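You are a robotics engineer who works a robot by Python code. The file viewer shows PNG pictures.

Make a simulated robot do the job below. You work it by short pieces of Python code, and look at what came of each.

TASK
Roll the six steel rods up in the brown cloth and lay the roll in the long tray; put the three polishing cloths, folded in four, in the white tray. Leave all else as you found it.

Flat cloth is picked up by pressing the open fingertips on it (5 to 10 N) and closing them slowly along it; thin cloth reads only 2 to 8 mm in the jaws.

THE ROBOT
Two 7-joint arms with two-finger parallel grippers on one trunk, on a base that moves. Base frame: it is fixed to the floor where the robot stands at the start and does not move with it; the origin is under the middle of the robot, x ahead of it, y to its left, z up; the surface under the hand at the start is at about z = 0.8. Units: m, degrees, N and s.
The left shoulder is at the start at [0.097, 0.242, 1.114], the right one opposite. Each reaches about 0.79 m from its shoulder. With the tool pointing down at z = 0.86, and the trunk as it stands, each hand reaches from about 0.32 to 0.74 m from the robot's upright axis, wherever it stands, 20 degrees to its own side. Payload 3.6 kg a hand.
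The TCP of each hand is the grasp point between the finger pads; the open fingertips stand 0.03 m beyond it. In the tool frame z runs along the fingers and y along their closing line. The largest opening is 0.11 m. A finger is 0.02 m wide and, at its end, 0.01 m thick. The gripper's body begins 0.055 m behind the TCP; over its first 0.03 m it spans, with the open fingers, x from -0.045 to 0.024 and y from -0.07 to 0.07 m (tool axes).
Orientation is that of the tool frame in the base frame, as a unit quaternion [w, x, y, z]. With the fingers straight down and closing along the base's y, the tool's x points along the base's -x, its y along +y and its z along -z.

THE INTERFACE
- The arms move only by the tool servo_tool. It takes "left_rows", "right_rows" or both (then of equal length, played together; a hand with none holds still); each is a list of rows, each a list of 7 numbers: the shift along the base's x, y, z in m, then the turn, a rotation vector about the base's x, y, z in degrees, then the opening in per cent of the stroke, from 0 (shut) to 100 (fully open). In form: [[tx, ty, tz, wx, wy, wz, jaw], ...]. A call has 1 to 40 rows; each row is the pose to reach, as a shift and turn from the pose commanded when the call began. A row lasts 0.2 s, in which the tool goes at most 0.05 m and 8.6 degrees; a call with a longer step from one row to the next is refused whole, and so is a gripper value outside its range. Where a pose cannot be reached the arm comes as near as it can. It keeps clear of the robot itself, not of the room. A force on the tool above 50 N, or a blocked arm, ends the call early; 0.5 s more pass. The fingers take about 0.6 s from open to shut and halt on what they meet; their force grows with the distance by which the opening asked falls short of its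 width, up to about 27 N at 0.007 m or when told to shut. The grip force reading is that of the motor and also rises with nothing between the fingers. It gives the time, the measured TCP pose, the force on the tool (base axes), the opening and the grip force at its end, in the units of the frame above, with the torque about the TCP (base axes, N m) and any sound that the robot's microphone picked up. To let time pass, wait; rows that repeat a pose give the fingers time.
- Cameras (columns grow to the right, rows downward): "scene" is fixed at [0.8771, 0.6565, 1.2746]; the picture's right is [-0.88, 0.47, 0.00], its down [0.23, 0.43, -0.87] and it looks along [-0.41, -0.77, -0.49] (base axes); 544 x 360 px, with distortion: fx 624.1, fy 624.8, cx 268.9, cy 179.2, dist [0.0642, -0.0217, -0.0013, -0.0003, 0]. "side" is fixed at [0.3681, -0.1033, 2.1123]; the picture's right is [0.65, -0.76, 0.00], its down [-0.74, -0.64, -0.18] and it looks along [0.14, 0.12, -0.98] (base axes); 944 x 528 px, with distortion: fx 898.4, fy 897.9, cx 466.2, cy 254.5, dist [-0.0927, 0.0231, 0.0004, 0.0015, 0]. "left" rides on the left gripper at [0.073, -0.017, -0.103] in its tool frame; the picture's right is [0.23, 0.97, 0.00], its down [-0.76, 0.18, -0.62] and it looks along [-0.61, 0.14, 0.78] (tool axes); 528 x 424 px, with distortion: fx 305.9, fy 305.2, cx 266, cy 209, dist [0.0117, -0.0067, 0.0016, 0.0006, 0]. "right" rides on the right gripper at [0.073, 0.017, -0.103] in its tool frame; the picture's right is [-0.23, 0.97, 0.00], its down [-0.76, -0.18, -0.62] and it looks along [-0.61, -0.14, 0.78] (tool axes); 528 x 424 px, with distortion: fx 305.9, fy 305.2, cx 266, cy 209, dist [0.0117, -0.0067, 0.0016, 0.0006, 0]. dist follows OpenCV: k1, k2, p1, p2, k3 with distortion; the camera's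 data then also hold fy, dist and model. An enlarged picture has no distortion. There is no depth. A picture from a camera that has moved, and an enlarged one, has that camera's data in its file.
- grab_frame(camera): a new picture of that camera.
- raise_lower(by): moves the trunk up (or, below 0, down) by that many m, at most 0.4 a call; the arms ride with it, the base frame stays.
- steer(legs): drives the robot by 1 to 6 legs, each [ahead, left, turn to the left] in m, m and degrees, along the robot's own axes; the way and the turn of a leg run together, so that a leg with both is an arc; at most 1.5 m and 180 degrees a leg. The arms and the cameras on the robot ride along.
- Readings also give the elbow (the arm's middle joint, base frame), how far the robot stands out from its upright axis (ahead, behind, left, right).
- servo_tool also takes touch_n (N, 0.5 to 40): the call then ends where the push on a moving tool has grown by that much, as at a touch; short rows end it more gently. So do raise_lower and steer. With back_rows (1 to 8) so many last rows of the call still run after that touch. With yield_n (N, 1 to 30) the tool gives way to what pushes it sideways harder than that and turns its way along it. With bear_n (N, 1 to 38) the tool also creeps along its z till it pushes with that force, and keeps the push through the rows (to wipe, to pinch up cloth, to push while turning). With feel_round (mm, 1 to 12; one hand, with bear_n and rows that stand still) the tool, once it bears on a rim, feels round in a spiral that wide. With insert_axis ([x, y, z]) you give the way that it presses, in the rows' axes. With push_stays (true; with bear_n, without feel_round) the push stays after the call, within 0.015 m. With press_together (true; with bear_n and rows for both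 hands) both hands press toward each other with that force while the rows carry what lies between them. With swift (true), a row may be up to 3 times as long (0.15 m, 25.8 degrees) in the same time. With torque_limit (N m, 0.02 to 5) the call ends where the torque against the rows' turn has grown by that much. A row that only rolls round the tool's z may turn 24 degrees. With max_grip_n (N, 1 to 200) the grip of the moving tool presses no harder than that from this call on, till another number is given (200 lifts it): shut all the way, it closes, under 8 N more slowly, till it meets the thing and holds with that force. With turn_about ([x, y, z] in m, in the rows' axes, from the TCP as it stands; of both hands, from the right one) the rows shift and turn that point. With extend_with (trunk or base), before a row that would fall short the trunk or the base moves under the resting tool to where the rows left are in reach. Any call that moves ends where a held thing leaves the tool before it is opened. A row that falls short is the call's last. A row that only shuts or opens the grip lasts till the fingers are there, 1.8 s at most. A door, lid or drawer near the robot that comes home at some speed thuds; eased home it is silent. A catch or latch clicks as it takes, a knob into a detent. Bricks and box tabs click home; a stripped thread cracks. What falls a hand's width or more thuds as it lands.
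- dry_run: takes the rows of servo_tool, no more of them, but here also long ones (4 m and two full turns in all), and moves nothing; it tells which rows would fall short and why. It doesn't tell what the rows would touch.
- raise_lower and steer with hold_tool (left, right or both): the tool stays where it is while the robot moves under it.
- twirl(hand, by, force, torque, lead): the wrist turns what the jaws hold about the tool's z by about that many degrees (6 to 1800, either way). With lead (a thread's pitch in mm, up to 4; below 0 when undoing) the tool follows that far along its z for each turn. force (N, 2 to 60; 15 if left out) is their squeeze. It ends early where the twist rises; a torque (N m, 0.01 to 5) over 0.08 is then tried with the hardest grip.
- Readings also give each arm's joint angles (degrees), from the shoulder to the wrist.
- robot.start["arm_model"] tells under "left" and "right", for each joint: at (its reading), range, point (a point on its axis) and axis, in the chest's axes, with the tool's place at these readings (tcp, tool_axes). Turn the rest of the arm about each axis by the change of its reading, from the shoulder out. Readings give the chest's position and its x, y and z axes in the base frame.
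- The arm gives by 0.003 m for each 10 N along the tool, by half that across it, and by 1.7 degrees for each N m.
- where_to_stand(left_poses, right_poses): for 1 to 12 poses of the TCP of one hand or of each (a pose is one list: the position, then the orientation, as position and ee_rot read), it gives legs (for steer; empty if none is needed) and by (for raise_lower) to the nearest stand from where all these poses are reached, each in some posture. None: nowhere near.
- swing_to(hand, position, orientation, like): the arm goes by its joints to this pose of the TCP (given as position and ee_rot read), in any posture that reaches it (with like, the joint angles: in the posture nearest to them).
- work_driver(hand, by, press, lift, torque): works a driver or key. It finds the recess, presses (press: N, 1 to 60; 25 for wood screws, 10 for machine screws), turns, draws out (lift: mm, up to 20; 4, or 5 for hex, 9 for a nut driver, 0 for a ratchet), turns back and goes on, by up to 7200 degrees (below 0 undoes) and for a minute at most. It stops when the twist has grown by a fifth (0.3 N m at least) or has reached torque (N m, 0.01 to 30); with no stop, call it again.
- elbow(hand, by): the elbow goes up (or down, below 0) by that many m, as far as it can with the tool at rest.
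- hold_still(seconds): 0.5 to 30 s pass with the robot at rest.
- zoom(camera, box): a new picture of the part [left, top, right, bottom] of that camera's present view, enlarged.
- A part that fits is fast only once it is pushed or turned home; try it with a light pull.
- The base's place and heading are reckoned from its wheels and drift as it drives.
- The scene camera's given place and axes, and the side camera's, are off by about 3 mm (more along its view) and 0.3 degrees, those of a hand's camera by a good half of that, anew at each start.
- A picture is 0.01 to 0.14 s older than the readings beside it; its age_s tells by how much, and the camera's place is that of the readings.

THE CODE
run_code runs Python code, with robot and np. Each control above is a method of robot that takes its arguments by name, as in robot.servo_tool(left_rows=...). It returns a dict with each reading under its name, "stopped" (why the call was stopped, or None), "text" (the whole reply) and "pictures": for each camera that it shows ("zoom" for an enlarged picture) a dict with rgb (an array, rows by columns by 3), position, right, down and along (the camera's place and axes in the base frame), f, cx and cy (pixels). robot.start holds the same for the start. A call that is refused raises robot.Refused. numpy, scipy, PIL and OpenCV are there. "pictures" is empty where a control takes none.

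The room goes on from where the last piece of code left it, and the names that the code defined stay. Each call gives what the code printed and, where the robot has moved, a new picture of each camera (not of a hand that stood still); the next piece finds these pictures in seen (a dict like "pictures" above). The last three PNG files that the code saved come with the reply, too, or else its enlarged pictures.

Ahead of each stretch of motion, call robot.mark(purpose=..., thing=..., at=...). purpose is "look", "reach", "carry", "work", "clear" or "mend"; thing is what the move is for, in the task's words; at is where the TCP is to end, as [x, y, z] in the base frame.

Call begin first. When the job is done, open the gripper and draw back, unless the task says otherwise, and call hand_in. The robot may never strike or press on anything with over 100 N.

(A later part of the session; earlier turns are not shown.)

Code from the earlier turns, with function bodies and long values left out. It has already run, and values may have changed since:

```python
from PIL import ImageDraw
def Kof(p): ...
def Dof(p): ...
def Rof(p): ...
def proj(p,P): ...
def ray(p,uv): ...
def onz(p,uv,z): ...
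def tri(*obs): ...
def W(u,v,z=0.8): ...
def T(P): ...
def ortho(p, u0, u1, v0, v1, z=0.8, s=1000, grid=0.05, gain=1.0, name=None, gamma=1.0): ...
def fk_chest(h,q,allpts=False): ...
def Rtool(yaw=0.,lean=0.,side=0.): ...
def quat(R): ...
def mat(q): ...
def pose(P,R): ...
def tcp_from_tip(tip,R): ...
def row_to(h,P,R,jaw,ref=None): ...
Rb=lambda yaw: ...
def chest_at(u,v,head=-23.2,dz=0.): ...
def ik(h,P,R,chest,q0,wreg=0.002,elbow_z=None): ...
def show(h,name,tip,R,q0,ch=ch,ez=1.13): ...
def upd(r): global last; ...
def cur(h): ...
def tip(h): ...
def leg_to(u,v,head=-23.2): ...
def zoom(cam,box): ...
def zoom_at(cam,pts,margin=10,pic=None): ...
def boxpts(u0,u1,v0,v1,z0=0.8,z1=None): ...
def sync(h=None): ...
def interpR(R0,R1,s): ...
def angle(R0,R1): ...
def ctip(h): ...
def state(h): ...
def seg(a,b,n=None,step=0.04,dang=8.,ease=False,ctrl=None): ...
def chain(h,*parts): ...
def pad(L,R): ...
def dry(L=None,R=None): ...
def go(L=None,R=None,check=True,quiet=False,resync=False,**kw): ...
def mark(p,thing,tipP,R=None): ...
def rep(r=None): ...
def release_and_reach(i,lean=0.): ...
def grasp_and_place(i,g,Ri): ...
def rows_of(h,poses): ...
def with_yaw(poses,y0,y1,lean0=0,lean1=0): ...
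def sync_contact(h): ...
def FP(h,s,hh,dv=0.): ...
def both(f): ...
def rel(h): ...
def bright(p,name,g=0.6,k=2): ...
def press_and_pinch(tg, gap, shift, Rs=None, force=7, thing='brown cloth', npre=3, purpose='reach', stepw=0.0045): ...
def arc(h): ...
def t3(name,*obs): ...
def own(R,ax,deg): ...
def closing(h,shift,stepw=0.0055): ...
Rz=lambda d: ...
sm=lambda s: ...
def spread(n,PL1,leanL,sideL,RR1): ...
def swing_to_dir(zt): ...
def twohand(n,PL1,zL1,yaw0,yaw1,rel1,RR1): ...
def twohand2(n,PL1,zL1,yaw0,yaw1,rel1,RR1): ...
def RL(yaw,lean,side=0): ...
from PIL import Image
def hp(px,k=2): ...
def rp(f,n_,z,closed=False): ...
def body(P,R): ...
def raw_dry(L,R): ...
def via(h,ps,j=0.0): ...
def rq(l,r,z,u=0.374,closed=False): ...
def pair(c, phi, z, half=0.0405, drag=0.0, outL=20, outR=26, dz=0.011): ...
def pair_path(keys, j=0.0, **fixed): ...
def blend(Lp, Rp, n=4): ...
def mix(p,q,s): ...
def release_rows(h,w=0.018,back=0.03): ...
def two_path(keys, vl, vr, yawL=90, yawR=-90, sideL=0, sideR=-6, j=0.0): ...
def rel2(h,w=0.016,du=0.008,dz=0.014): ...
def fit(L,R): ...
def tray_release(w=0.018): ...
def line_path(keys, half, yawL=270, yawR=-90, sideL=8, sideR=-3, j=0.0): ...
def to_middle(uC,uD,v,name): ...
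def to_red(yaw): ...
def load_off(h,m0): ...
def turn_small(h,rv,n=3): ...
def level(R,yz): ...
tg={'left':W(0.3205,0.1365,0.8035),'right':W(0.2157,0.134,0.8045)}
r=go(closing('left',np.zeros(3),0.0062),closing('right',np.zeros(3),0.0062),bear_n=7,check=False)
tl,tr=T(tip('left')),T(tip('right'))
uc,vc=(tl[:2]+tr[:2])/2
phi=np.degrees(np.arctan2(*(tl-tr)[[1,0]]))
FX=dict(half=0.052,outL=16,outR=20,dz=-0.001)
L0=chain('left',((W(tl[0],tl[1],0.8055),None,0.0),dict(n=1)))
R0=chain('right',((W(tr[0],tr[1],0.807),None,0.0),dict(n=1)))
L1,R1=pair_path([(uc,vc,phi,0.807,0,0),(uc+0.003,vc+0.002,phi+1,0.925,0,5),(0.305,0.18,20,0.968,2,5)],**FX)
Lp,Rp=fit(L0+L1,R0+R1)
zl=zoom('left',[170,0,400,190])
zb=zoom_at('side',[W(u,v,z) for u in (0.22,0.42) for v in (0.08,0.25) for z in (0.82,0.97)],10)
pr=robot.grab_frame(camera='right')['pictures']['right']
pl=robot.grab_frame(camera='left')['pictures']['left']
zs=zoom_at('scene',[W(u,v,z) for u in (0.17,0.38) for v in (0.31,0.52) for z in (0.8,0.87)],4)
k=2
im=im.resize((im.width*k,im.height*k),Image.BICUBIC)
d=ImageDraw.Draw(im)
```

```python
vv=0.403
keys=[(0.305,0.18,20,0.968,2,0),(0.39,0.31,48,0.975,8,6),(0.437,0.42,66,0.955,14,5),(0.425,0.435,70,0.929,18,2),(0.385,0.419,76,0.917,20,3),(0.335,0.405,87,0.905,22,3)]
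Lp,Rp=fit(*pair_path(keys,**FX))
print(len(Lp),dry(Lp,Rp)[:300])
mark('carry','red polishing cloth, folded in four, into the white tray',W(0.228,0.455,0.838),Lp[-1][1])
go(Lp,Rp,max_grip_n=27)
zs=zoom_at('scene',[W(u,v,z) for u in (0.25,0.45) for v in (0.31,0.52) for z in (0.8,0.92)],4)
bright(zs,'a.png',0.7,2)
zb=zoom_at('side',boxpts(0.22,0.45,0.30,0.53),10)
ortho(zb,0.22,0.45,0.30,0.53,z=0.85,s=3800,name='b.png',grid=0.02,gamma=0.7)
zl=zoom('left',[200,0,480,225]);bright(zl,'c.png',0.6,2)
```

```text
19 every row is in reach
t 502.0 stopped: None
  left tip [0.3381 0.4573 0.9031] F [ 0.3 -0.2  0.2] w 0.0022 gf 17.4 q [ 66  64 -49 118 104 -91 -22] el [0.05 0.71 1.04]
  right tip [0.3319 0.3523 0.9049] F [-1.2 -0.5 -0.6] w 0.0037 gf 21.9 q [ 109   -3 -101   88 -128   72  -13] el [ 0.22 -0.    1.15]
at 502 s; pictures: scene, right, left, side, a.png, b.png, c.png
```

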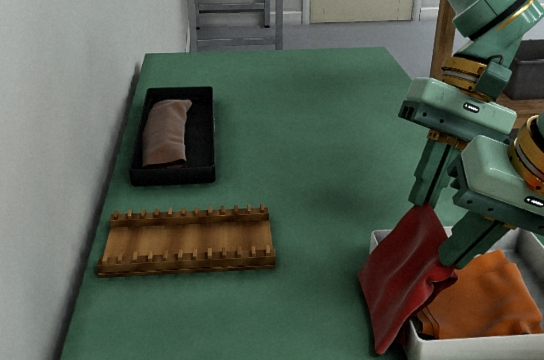

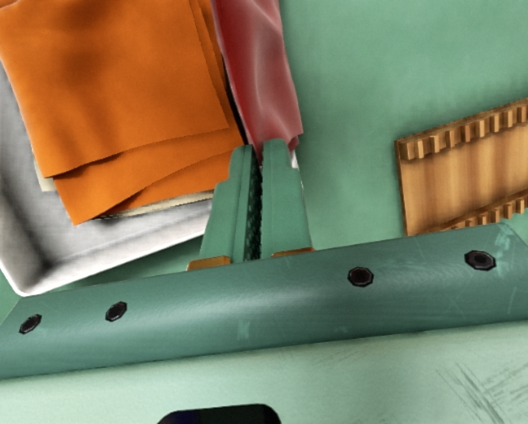

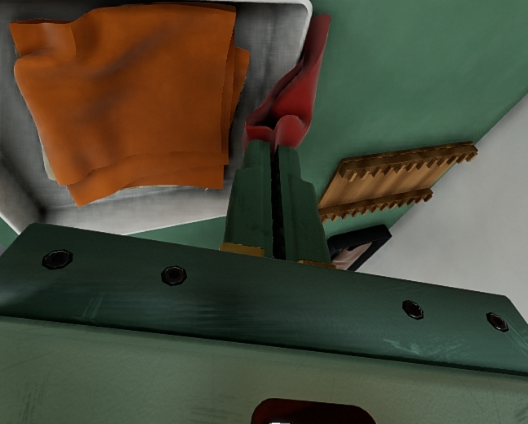

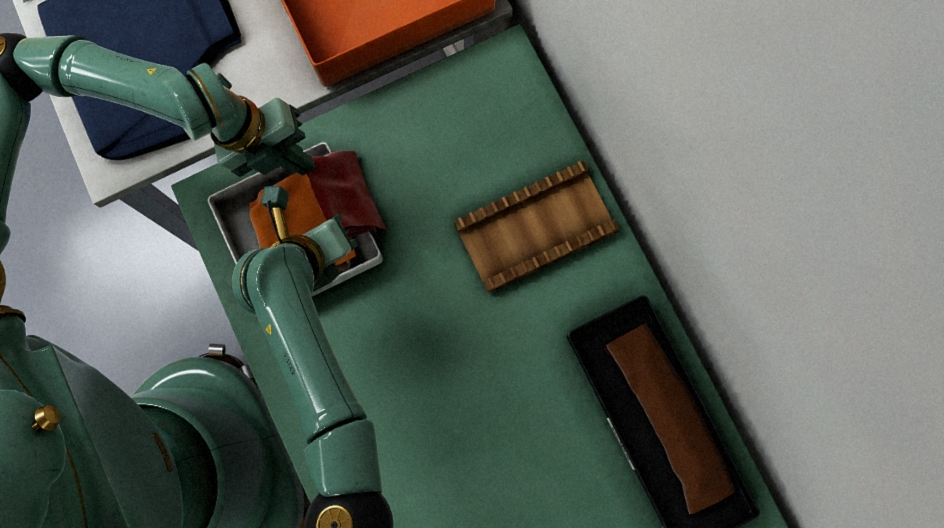

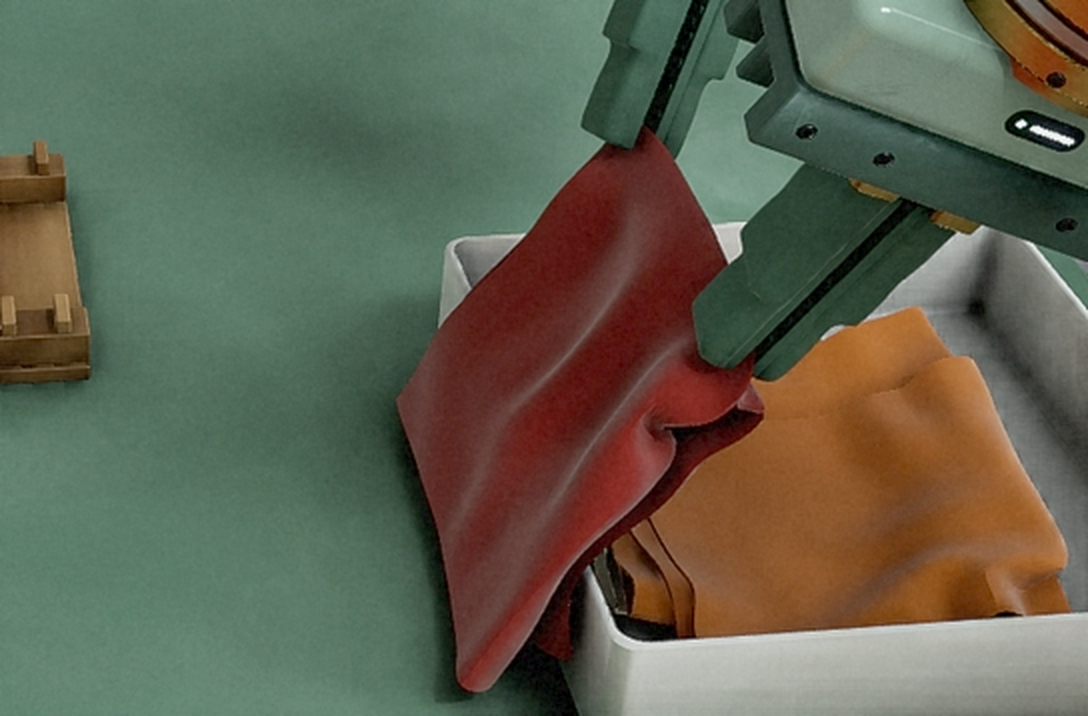

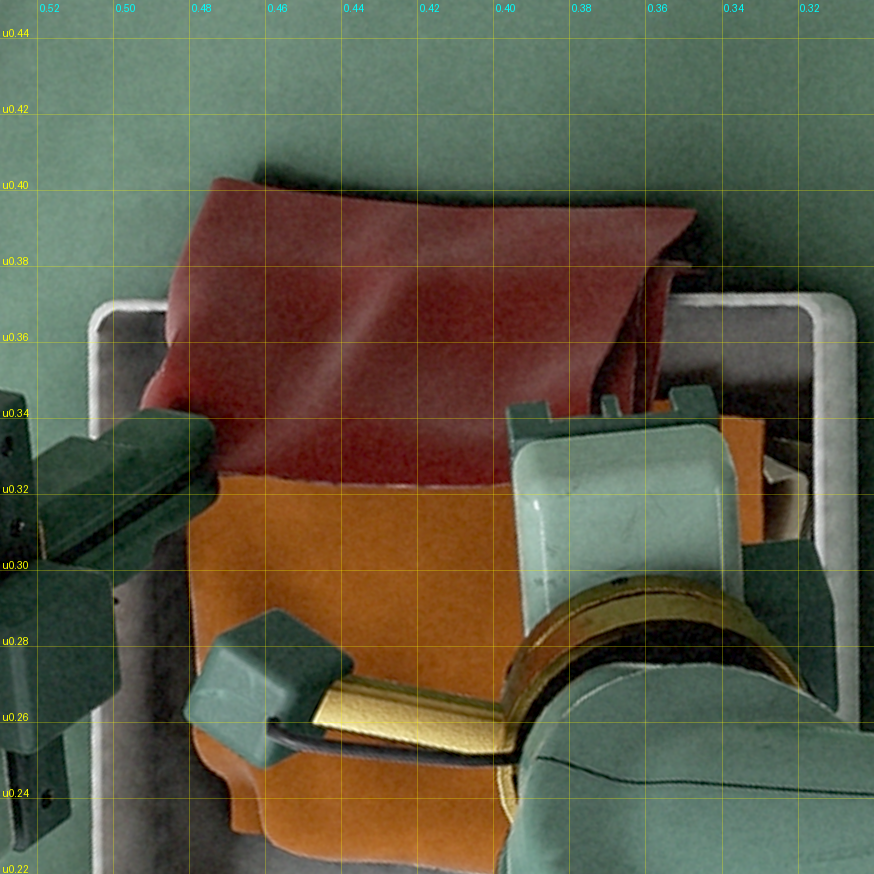

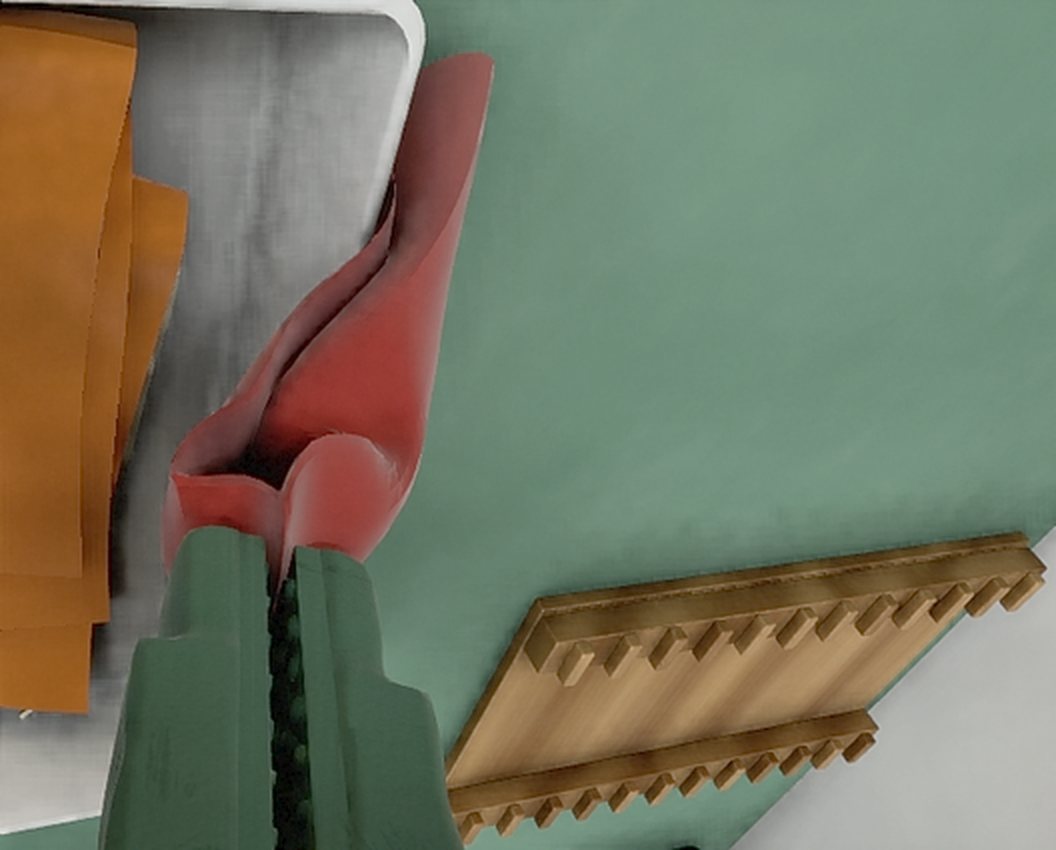

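```python
keys=[(0.335,0.405,87,0.905,22,0),(0.292,vv,90,0.886,25,2),(0.252,vv,90,0.859,27,3),(0.229,vv,90,0.8375,28,3)]
Lp,Rp=fit(*pair_path(keys,**FX))
go(Lp,Rp,max_grip_n=27)
zs=zoom_at('scene',[W(u,v,z) for u in (0.17,0.38) for v in (0.31,0.52) for z in (0.8,0.87)],4)
bright(zs,'a.png',0.7,2)
zb=zoom_at('side',boxpts(0.16,0.39,0.30,0.53),10)
ortho(zb,0.16,0.39,0.30,0.53,z=0.825,s=3800,name='b.png',grid=0.02,gamma=0.7)
```

```text
t 504.4 stopped: None
  left tip [0.2293 0.4553 0.8367] F [ 0.5 -0.1  0.4] w 0.0022 gf 18.4 q [ 43  83 -52 142  71 -64 -12] el [-0.04  0.74  1.07]
  right tip [0.2276 0.3506 0.837 ] F [-1.5 -0.5 -0.4] w 0.0037 gf 20.8 q [ 106   -7 -110  108 -152   78   12] el [0.22 0.02 1.12]
at 504 s; pictures: scene, right, left, side, a.png, b.png
```

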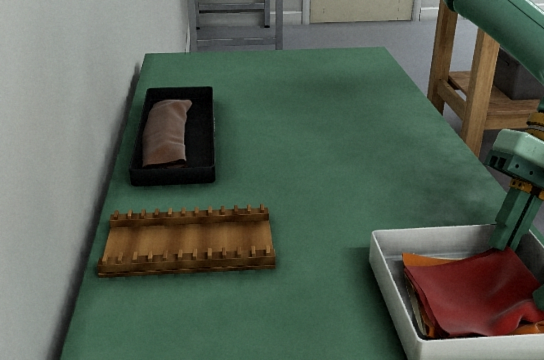

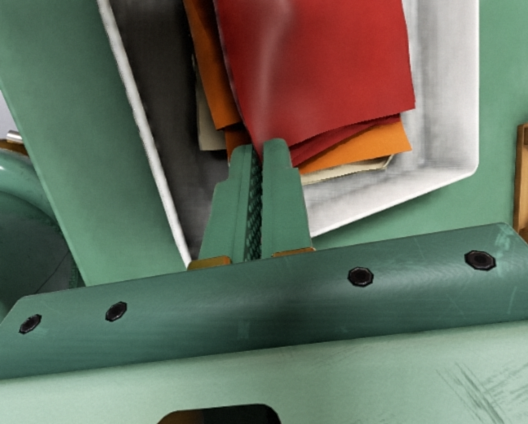

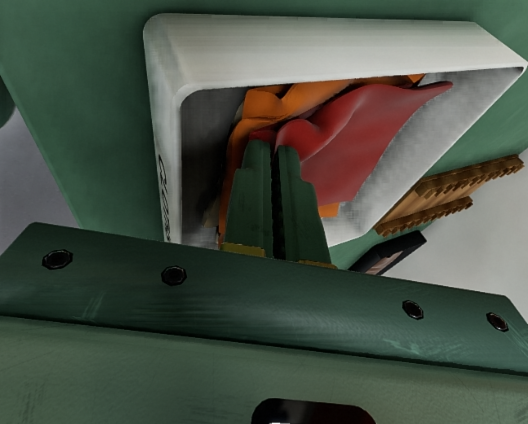

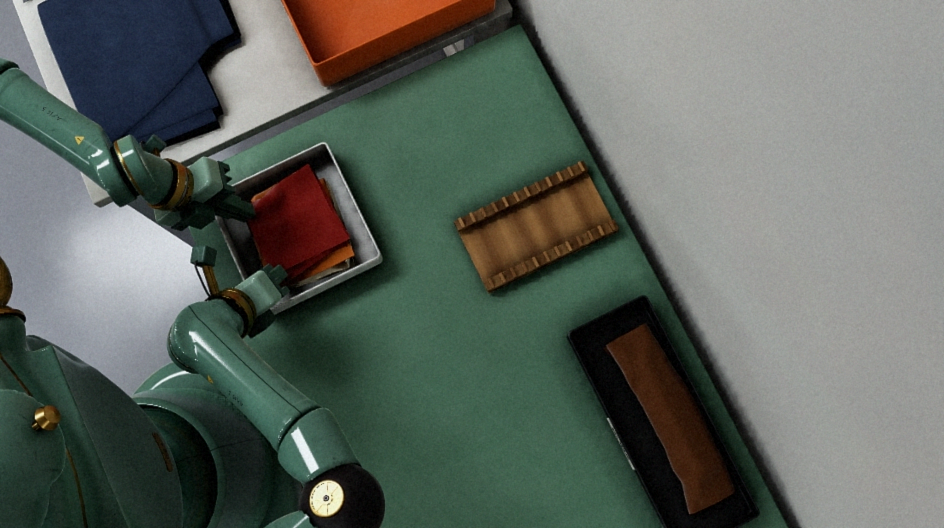

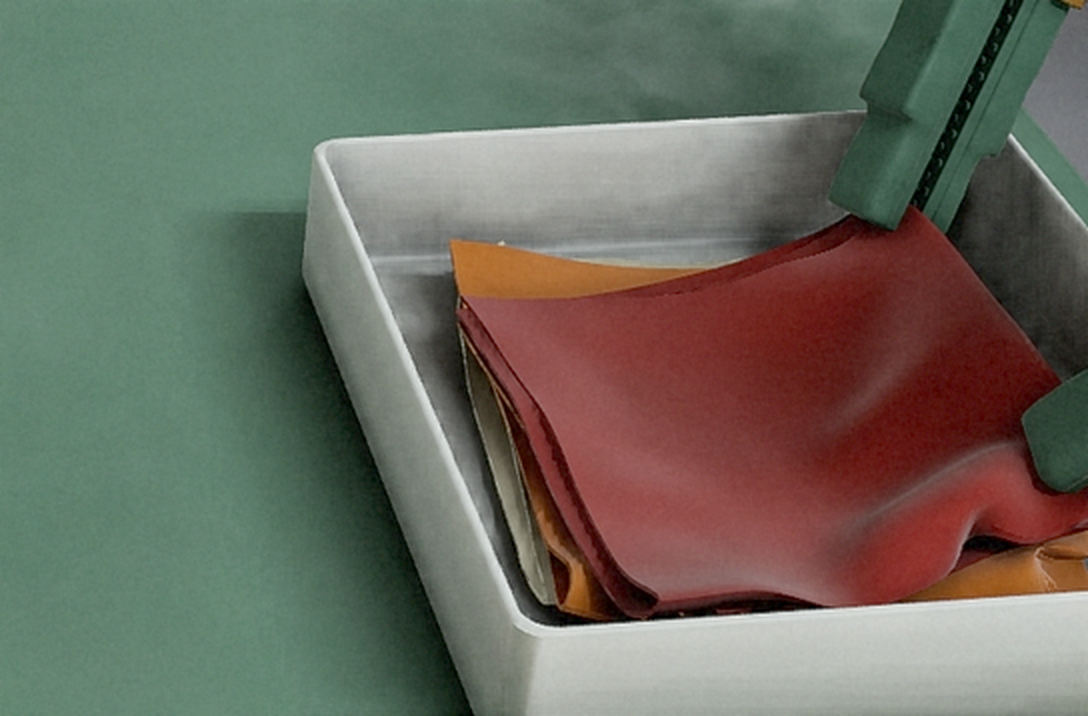

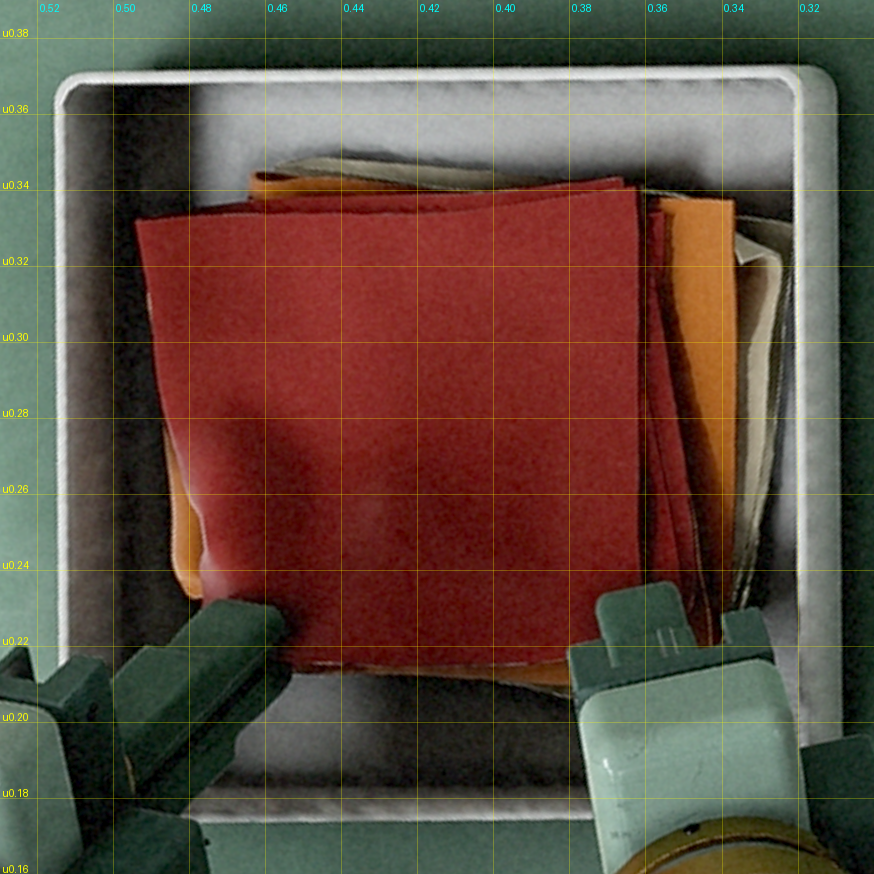

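```python
Lp,Rp=tray_release()
l,r=pair((0.228,0.405),90,0.90,drag=14,half=0.060,outL=12,outR=18,dz=0)
Lp+=seg(Lp[-1],(l[0],l[1],0.024),n=3);Rp+=seg(Rp[-1],(r[0],r[1],0.024),n=3)
Lp+=seg(Lp[-1],(W(0.235,0.52,1.0),Rtool(270,-4,6),0.11),n=9,ease=True,ctrl=[W(0.23,0.475,0.96)])
Rp+=seg(Rp[-1],(W(0.235,0.16,0.99),Rtool(270,-4,-8),0.11),n=9,ease=True,ctrl=[W(0.23,0.32,0.97)])
Lp,Rp=fit(Lp,Rp)
print(len(Lp),dry(Lp,Rp)[:300])
mark('clear','red polishing cloth: let go in the white tray and draw back',Lp[-1][0],Lp[-1][1])
go(Lp,Rp,max_grip_n=200)
zs=zoom_at('scene',[W(u,v,z) for u in (0.17,0.38) for v in (0.31,0.52) for z in (0.8,0.87)],4)
bright(zs,'a.png',0.7,2)
zb=zoom_at('side',boxpts(0.16,0.39,0.30,0.53),10)
ortho(zb,0.16,0.39,0.30,0.53,z=0.825,s=3800,name='b.png',grid=0.02,gamma=0.7)
zr=zoom_at('scene',[W(u,v,z) for u in (0.54,0.71) for v in (-0.26,0.11) for z in (0.8,0.86)],4)
bright(zr,'c.png',0.6,2)
```

```text
16 every row is in reach
t 508.3 stopped: None
  left tip [0.2355 0.5204 0.9992] F [ 0.1 -0.3  0.1] w 0.11 gf 0.0 q [  88   72  -52  122  149 -133   10] el [0.03 0.73 1.1 ]
  right tip [0.2346 0.1594 0.9898] F [-0.1 -0.3 -0.5] w 0.11 gf 0.0 q [ 122   27  -94  117 -104   94  -28] el [ 0.19 -0.16  1.21]
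at 508 s; pictures: scene, right, left, side, a.png, b.png, c.png
```

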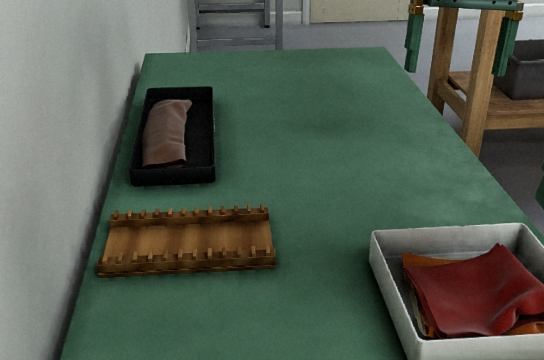

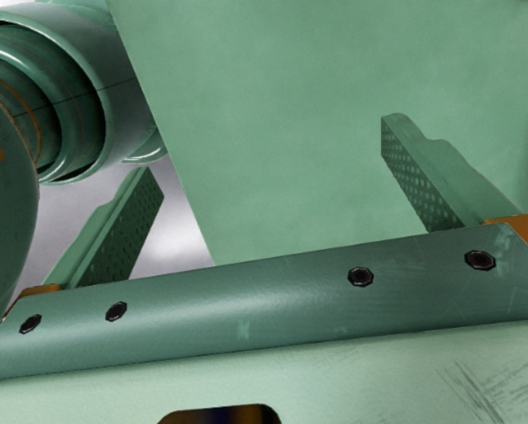

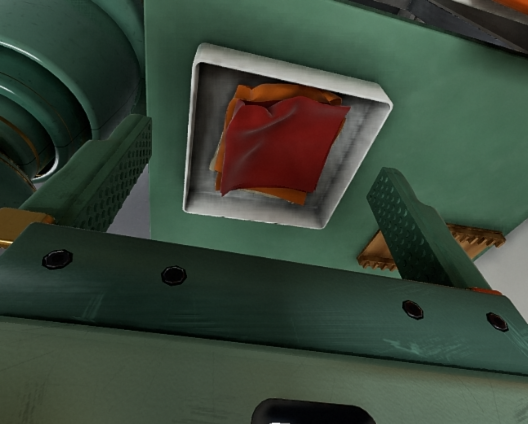

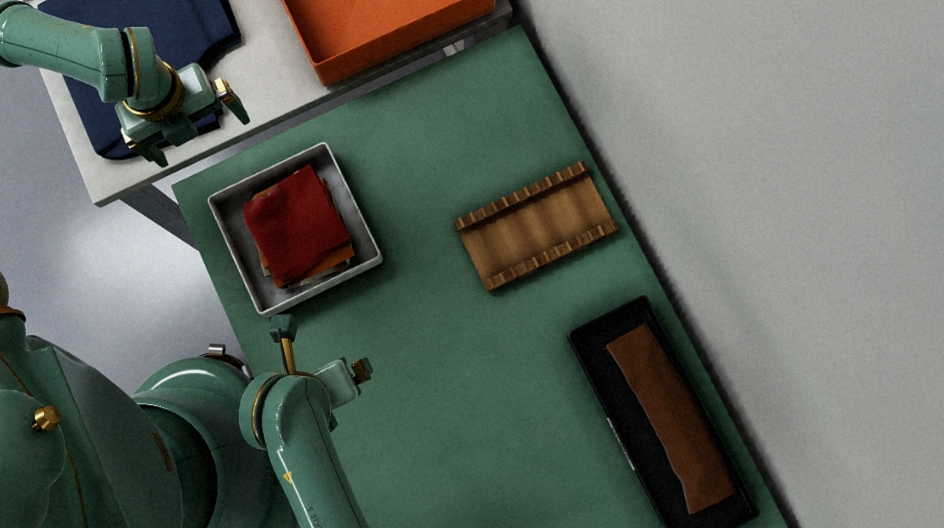

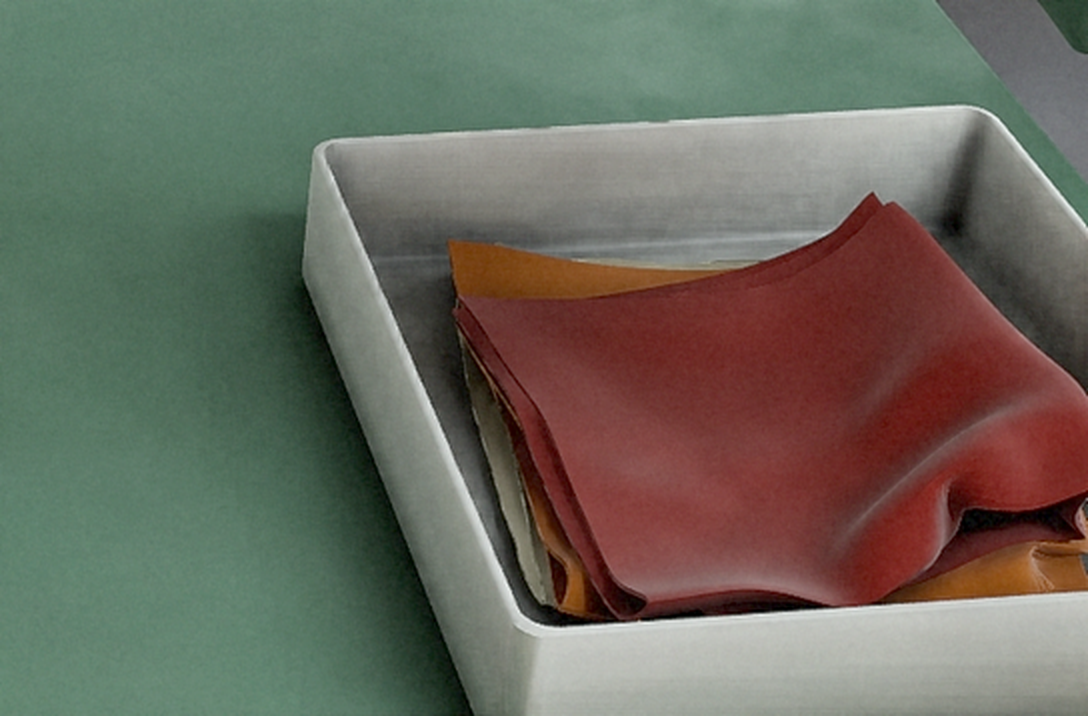

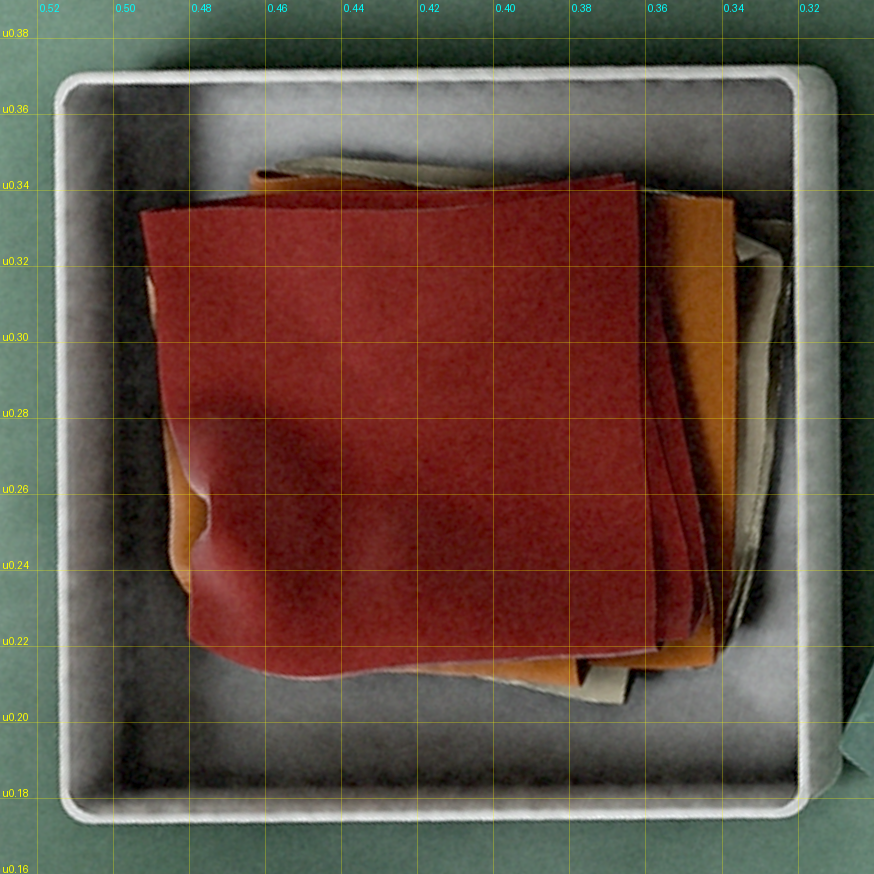

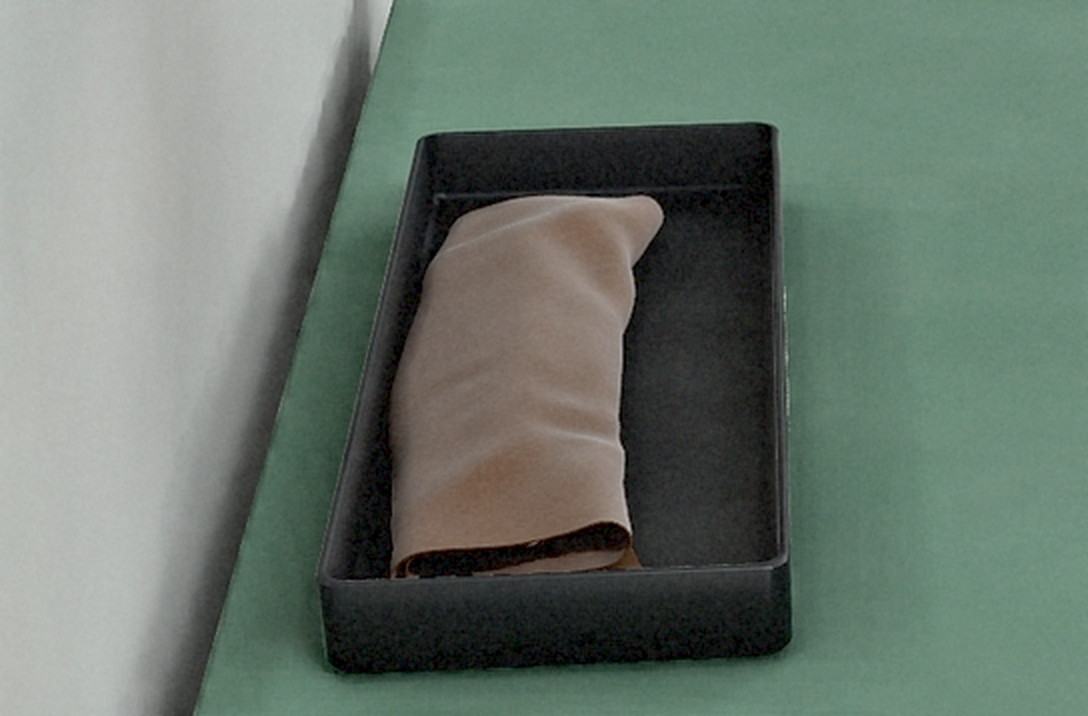

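```python
pl=robot.grab_frame(camera='left')['pictures']['left']
zl=zoom('left',[190,60,370,215]);bright(zl,'a.png',0.6,2)
ps=robot.grab_frame(camera='side')['pictures']['side'];pc=robot.grab_frame(camera='scene')['pictures']['scene']
s0=robot.start['pictures']
A=np.vstack([s0['side']['rgb'],ps['rgb']]);Image.fromarray(A).save('b.png')
im=Image.fromarray(zs['rgb']);k=2;im=im.resize((im.width*k,im.height*k),Image.BICUBIC);d=ImageDraw.Draw(im)
cam=T(np.array(zb['position']))
for z,c in ((0.825,'red'),(0.835,'yellow'),(0.845,'cyan'),(0.855,'magenta')):
    for (u,v) in ((0.219,0.357),(0.252,0.476),(0.341,0.362),(0.334,0.492),(0.222,0.48)):
        p=cam+(np.array([u,v,0.825])-cam)*(cam[2]-z)/(cam[2]-0.825)
        q=proj(zs,np.array([W(*p)]))[0]*k;d.ellipse([q[0]-3,q[1]-3,q[0]+3,q[1]+3],fill=c)
im.save('c.png')
```

```text
at 508 s; pictures: a.png, b.png, c.png
```

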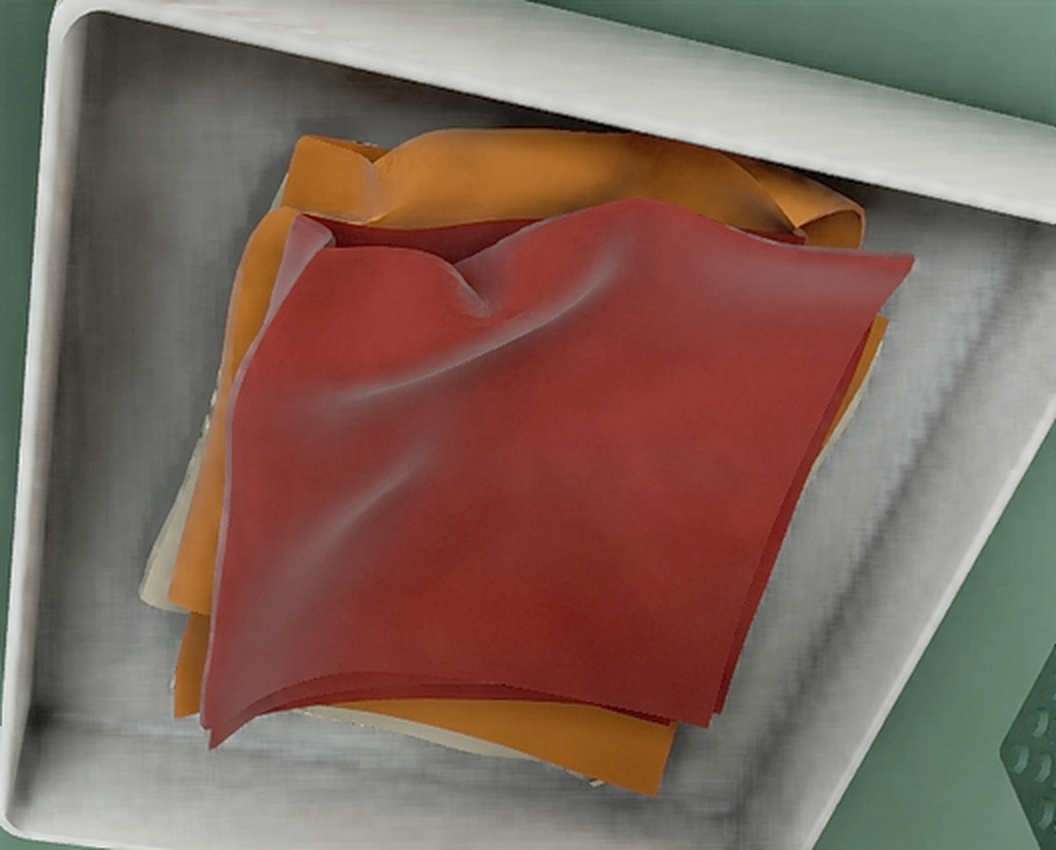

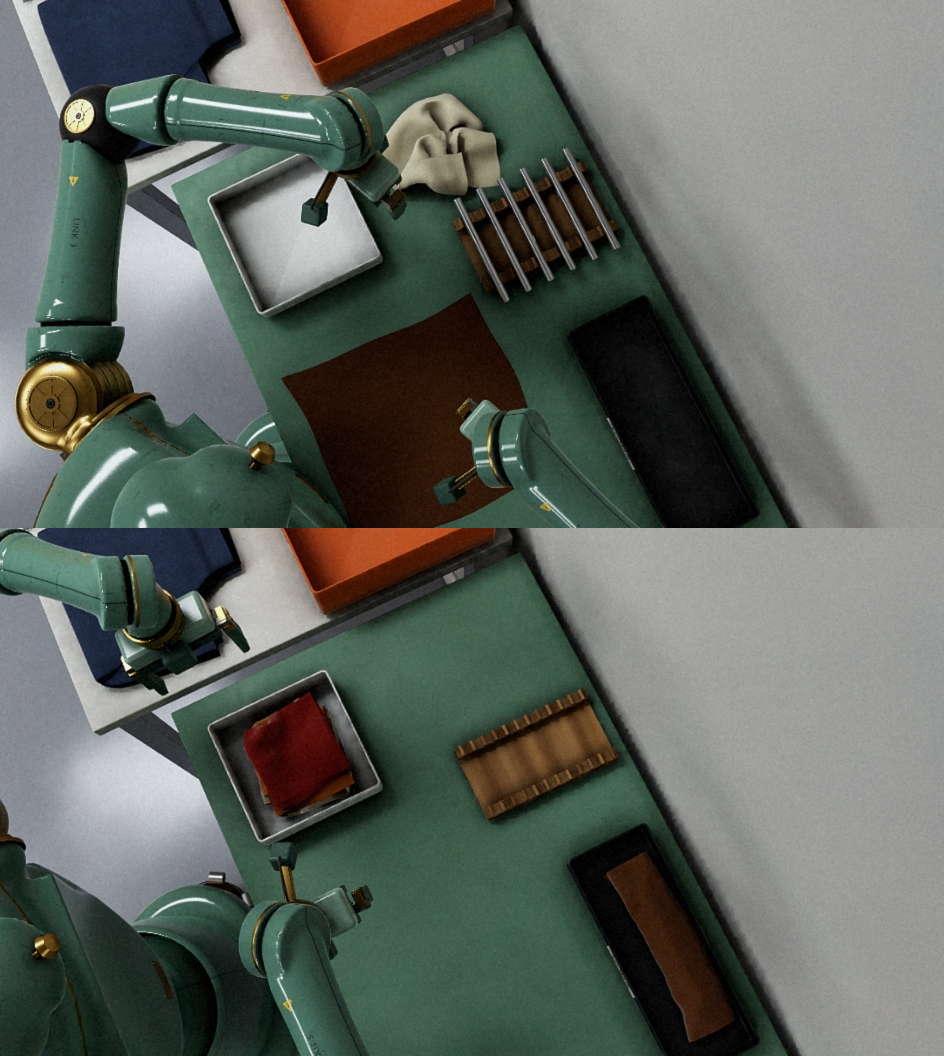

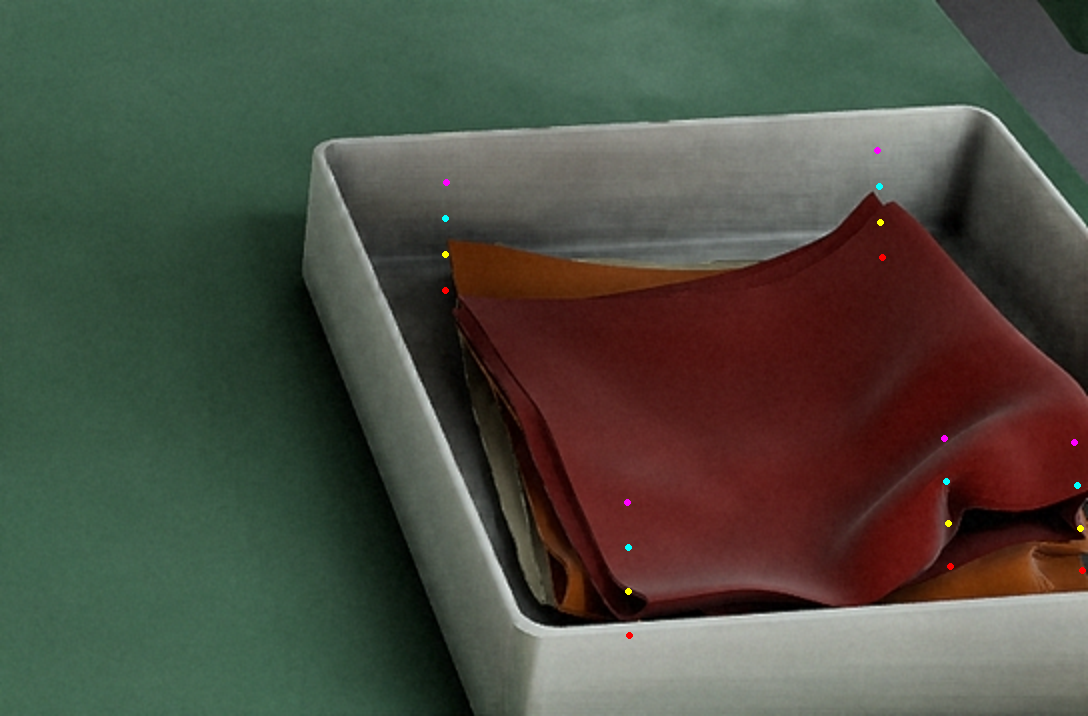

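Request:
hand_in()

```text
Handed in.
```

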